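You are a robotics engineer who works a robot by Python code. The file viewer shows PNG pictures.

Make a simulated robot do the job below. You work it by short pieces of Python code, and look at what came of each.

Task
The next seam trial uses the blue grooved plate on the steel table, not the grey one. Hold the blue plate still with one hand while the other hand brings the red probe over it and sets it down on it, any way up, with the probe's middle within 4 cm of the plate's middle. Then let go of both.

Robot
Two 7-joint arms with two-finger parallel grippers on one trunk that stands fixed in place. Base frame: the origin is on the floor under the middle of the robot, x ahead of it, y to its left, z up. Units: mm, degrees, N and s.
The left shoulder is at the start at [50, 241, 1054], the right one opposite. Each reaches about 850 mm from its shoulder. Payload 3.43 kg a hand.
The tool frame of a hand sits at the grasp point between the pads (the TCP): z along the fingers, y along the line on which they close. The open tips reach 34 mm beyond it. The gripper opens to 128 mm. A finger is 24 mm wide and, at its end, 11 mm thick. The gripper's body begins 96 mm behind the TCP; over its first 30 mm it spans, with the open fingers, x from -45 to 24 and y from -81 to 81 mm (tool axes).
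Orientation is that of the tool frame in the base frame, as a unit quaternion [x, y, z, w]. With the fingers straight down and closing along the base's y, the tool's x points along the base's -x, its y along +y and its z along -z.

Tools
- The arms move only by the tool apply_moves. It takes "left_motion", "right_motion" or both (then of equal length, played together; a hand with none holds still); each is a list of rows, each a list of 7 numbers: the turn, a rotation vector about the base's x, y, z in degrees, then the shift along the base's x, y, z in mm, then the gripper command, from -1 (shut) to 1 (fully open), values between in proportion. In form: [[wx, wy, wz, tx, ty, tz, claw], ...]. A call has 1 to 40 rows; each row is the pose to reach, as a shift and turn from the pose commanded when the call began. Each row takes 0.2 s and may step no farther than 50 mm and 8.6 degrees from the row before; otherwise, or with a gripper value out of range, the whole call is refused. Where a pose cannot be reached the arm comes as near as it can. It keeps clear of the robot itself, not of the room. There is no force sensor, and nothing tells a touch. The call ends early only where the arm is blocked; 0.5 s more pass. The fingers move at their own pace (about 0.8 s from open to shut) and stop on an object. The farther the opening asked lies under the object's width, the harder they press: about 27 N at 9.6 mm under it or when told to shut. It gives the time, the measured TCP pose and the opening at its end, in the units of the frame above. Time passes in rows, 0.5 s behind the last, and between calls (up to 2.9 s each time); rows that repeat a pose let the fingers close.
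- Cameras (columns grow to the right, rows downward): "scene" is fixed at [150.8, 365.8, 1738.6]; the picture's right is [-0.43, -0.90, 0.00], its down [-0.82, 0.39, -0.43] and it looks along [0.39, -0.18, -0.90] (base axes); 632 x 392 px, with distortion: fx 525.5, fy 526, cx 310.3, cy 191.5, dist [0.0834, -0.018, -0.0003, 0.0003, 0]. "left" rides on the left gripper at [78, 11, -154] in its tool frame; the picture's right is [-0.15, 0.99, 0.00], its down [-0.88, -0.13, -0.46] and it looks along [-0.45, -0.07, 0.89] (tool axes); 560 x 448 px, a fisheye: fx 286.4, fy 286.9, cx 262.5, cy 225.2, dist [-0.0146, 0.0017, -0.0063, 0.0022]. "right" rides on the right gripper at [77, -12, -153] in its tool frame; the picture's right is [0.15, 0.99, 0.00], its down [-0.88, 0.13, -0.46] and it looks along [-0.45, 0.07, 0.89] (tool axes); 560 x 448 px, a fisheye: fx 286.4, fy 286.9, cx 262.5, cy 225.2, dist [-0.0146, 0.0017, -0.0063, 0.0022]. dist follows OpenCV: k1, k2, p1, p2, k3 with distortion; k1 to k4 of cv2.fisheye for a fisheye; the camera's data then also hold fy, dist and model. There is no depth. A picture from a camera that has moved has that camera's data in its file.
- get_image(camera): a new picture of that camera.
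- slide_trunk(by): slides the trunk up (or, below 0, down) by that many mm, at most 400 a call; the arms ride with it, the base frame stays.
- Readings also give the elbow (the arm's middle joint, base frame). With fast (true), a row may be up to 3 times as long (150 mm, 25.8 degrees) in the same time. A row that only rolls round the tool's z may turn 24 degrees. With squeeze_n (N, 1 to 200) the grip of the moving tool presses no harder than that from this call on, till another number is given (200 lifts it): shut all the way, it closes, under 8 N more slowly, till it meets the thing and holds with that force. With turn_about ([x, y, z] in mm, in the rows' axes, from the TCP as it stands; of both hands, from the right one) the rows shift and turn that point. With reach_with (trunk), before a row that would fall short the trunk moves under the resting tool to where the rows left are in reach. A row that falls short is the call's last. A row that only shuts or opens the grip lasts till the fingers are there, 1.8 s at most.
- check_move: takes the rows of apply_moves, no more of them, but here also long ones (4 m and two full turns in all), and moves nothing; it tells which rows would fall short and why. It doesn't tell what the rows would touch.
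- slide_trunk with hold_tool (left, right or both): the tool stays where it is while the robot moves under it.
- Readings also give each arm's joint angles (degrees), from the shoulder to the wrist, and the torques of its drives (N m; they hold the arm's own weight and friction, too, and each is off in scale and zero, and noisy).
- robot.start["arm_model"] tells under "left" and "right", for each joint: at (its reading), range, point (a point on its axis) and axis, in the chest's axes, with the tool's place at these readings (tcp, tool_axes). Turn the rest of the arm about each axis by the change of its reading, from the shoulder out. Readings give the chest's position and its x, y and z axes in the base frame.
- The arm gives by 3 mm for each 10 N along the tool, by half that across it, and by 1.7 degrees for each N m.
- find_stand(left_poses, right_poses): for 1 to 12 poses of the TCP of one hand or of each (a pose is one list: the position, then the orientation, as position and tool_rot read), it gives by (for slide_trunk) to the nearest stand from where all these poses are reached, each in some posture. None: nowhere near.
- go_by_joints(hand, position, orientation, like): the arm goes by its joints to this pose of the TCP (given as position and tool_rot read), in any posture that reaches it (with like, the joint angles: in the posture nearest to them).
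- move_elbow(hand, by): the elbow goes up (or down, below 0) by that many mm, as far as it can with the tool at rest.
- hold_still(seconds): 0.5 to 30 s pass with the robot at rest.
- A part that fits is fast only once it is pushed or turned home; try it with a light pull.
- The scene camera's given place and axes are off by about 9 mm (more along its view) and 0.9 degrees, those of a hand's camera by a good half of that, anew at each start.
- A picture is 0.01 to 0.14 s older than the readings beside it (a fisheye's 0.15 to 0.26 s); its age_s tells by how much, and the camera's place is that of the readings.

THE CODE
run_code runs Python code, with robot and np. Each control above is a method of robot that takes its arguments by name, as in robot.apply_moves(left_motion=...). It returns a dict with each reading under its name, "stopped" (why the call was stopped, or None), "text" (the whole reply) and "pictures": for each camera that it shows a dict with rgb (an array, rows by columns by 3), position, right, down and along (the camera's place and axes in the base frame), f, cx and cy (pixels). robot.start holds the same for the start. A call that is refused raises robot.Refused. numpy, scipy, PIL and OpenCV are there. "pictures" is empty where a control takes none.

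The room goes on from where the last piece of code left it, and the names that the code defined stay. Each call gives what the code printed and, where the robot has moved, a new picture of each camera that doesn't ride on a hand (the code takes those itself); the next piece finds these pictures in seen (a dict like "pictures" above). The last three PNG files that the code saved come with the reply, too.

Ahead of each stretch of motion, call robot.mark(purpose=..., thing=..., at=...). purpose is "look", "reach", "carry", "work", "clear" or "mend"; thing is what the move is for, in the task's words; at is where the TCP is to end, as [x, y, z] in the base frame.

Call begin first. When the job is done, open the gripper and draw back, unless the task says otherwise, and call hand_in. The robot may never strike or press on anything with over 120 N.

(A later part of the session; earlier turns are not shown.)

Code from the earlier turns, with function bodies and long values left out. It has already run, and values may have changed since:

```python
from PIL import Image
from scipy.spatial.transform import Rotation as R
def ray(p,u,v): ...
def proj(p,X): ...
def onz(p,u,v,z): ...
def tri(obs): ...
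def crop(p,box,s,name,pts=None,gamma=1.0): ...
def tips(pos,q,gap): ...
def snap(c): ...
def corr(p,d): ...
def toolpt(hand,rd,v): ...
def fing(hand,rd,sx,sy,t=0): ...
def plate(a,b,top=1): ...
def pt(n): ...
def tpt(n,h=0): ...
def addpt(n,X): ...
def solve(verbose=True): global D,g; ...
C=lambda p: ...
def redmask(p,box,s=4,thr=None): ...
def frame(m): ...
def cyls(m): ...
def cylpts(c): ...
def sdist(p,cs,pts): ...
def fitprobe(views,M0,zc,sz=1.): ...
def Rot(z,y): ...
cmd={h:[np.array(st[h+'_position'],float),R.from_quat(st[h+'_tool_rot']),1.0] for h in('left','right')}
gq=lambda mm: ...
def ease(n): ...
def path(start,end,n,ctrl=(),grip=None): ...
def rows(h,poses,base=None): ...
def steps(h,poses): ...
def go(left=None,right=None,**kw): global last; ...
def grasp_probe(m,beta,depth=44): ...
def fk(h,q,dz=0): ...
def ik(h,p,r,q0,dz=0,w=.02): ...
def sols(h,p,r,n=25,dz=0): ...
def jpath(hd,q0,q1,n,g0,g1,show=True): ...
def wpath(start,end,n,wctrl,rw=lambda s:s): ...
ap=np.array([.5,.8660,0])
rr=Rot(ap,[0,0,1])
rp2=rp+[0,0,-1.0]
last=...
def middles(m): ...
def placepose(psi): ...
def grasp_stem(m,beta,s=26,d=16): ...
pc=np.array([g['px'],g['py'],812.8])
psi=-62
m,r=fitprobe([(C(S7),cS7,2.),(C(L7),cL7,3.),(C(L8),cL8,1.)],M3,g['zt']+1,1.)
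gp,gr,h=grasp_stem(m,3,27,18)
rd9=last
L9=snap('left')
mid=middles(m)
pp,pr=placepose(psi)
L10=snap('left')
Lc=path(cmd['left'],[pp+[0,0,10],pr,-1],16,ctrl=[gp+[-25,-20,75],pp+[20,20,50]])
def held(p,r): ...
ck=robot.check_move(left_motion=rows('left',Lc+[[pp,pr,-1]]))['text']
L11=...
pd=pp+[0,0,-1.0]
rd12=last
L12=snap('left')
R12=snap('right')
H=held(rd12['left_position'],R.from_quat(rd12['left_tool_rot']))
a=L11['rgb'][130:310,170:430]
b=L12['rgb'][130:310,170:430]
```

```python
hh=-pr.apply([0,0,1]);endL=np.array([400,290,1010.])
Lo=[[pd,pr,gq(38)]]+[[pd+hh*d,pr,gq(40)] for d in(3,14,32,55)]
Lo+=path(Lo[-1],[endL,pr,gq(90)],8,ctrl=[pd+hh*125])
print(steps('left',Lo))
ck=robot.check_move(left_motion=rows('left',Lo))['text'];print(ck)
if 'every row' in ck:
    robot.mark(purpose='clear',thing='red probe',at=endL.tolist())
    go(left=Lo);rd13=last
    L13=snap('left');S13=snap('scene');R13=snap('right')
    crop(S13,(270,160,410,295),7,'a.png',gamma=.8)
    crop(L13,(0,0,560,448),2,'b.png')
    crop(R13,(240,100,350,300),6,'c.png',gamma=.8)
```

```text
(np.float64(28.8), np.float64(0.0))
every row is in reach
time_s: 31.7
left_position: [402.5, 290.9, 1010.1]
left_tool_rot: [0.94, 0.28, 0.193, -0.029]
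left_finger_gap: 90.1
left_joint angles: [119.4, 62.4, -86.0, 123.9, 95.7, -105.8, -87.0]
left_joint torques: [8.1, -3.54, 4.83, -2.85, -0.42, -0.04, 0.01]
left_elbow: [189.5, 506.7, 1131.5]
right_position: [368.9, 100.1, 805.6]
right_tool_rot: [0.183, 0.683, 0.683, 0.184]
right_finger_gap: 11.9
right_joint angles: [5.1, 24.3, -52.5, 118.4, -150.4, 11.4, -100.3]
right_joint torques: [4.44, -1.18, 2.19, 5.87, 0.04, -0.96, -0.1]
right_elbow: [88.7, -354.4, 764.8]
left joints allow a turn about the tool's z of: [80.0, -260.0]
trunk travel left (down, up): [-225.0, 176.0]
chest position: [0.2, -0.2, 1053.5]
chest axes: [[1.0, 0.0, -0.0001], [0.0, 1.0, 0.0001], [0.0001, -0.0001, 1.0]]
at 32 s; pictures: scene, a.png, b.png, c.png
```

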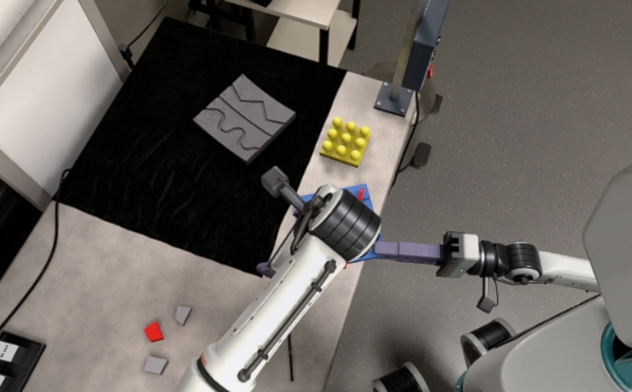

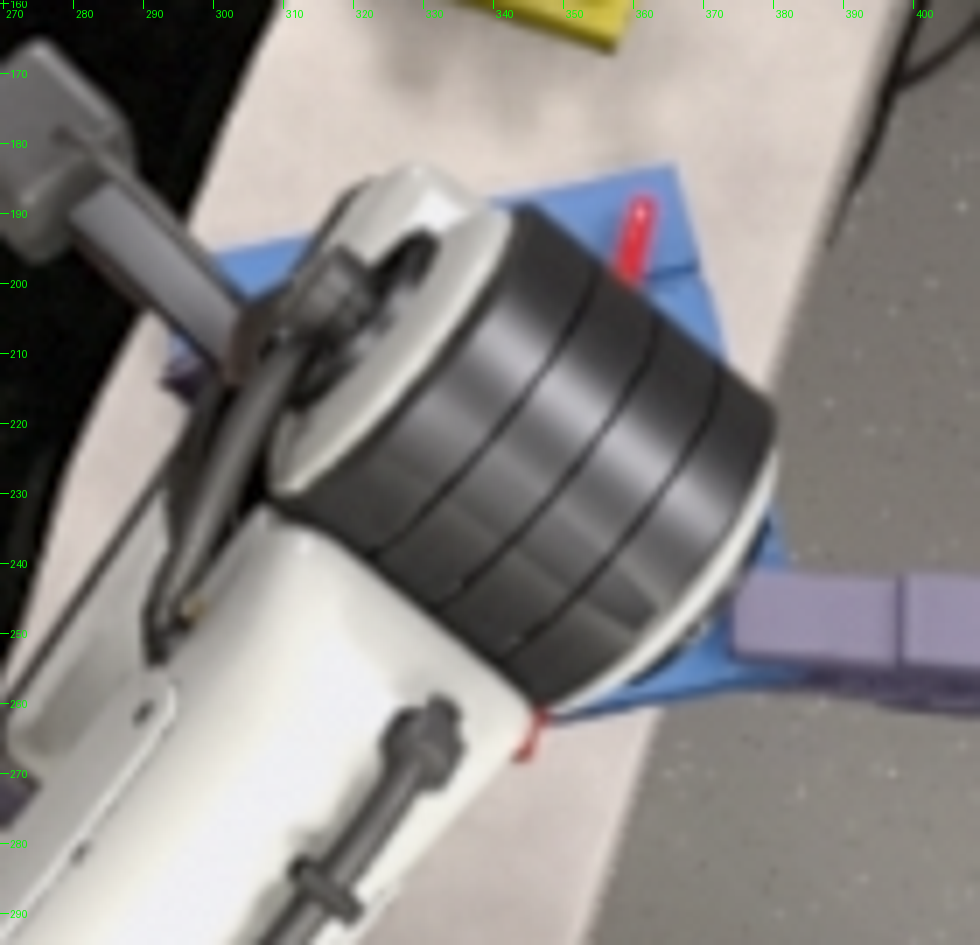

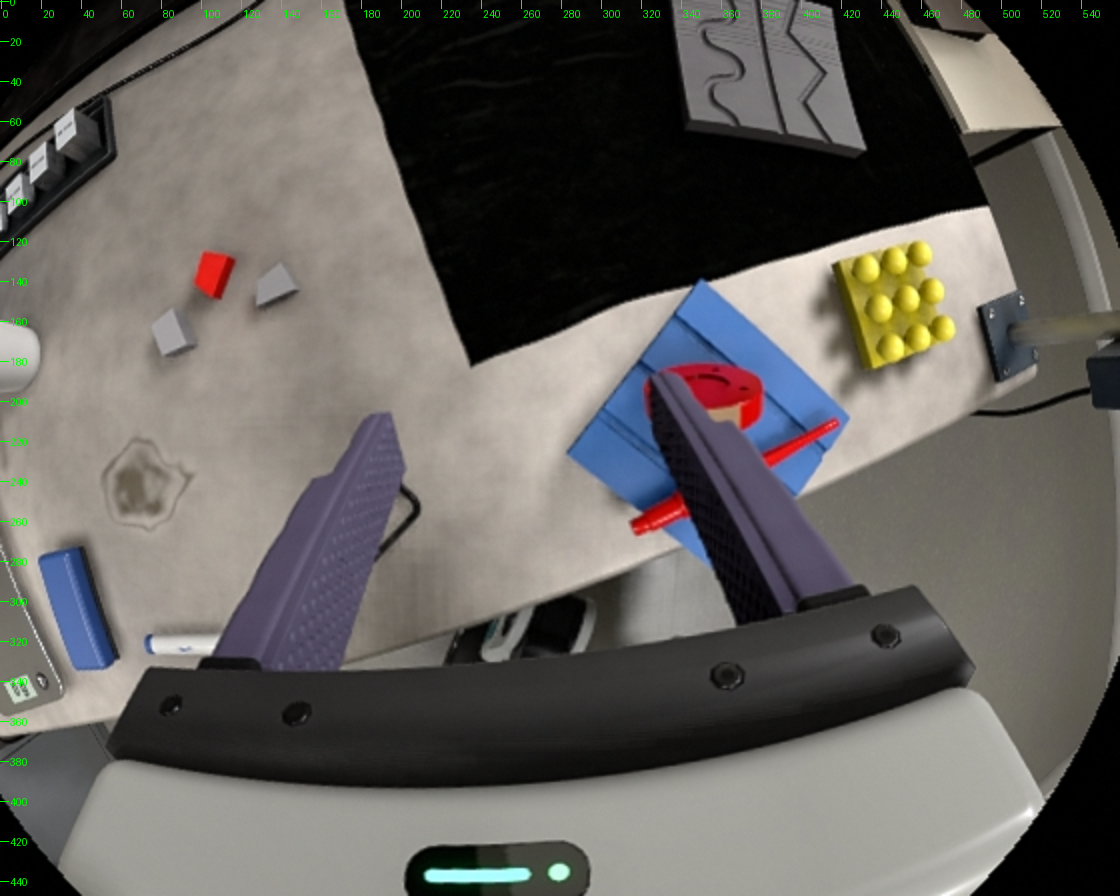

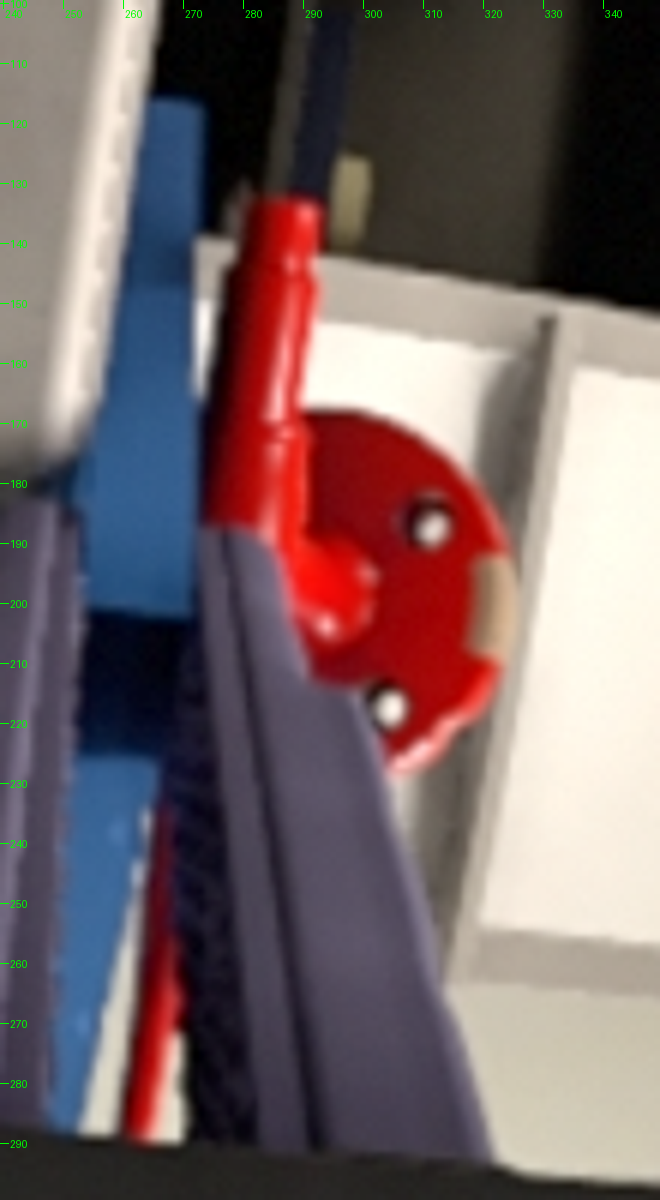

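```python
for endR in(np.array([335,-35,830.]),np.array([345,-30,815.]),np.array([360,-30,805.])):
    Ro=[[rp2,rr,gq(40)]]+[[rp2-ap*d,rr,gq(o_)] for d,o_ in((4,44),(16,48),(34,56))]
    Ro+=path(Ro[-1],[endR,rr,1.],6,ctrl=[rp2-ap*65])
    ck=robot.check_move(right_motion=rows('right',Ro))['text'];print(endR,steps('right',Ro),ck)
    if 'every row' in ck:break
if 'every row' in ck:
    robot.mark(purpose='clear',thing='blue grooved plate',at=endR.tolist())
    go(right=Ro);rd14=last
    L14=snap('left');S14=snap('scene');R14=snap('right')
    H=held(rd12['left_position'],R.from_quat(rd12['left_tool_rot']))
    PP=np.vstack([H(cylpts(c)[::4]) for c in cyls(m)]+[[plate(a,b,1)(g) for a in(-1,1) for b in(-1,1)]])
    crop(L14,(270,125,440,300),6,'a.png',proj(C(L14),PP),gamma=.8)
    crop(R14,(200,90,350,290),6,'b.png',proj(C(R14),PP),gamma=.8)
    for k,v in mid.items():print(k,H(v).round(),np.linalg.norm((H(v)-pc)[:2]).round(1))
```

```text
[335. -35. 830.] (np.float64(25.0), np.float64(0.0)) every row is in reach
time_s: 34.6
left_position: [402.6, 290.7, 1009.6]
left_tool_rot: [0.94, 0.281, 0.193, -0.03]
left_finger_gap: 90.1
left_joint angles: [119.4, 62.2, -86.0, 123.9, 95.7, -105.9, -86.8]
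left_joint torques: [8.71, -3.49, 4.73, -2.28, -0.35, 0.0, -0.01]
left_elbow: [191.8, 504.8, 1133.8]
right_position: [334.8, -36.5, 829.2]
right_tool_rot: [0.183, 0.685, 0.682, 0.183]
right_finger_gap: 128.2
right_joint angles: [-0.3, 57.5, -48.0, 133.4, -136.5, -4.9, -99.2]
right_joint torques: [3.12, 3.06, 4.02, 5.12, -0.13, -0.91, -0.14]
right_elbow: [65.5, -493.6, 873.0]
right joints allow a turn about the tool's z of: [300.0, -100.0]
trunk travel left (down, up): [-225.0, 176.0]
chest position: [0.2, -0.1, 1053.0]
chest axes: [[1.0, 0.0, 0.0], [0.0, 1.0, -0.0001], [0.0, 0.0001, 1.0]]
com [454. 188. 843.] 20.7
aabb [453. 156. 851.] 11.8
box_stem [453. 158. 833.] 10.0
box_rod [460. 173. 840.] 6.2
at 35 s; pictures: scene, a.png, b.png
```

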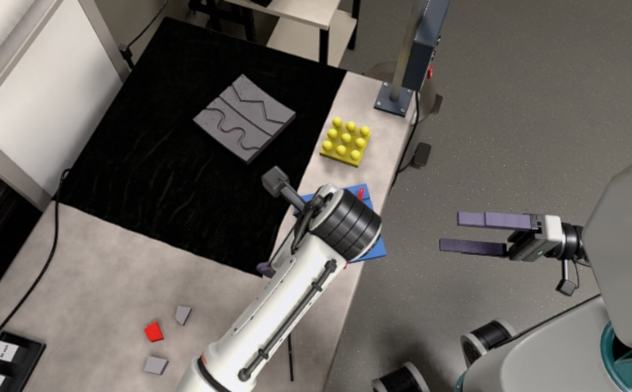

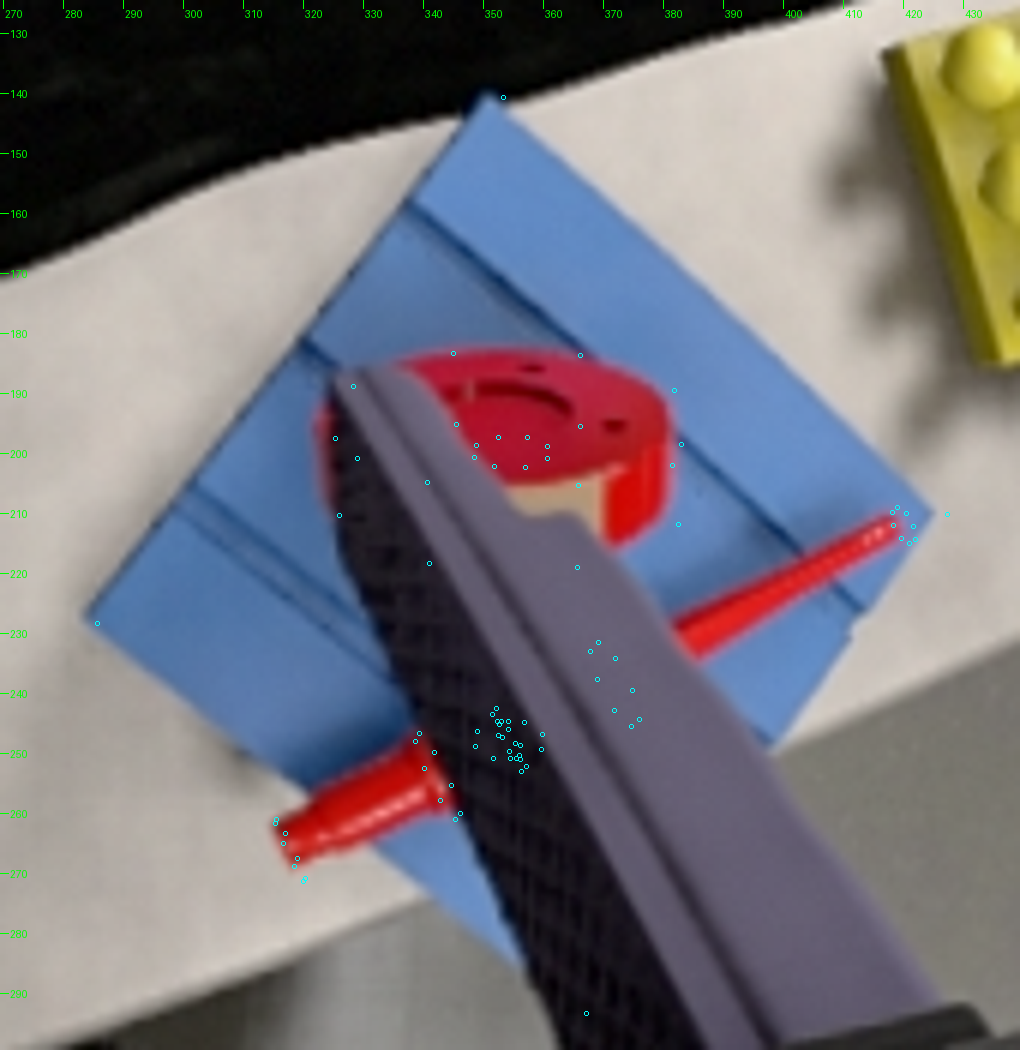

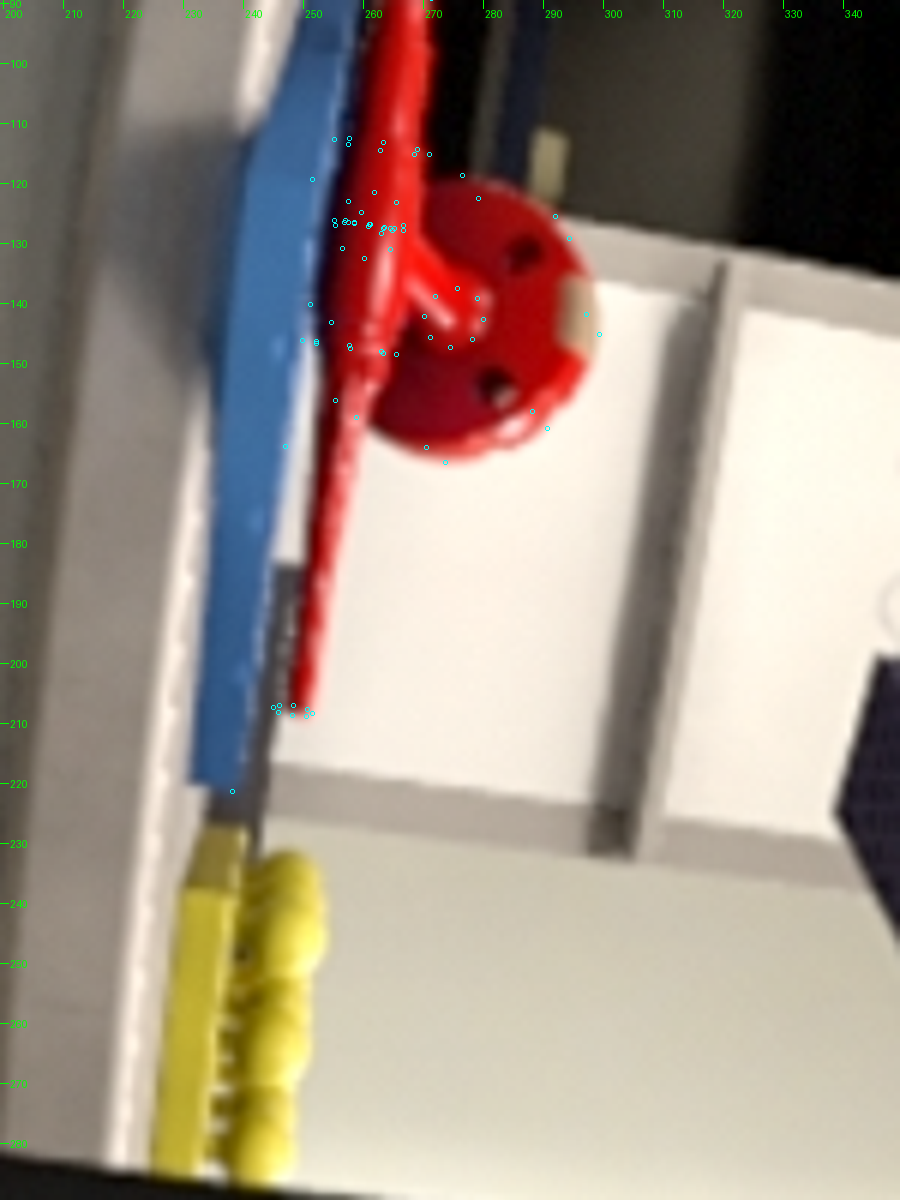

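Request:
hand_in()

```text
Handed in.
```

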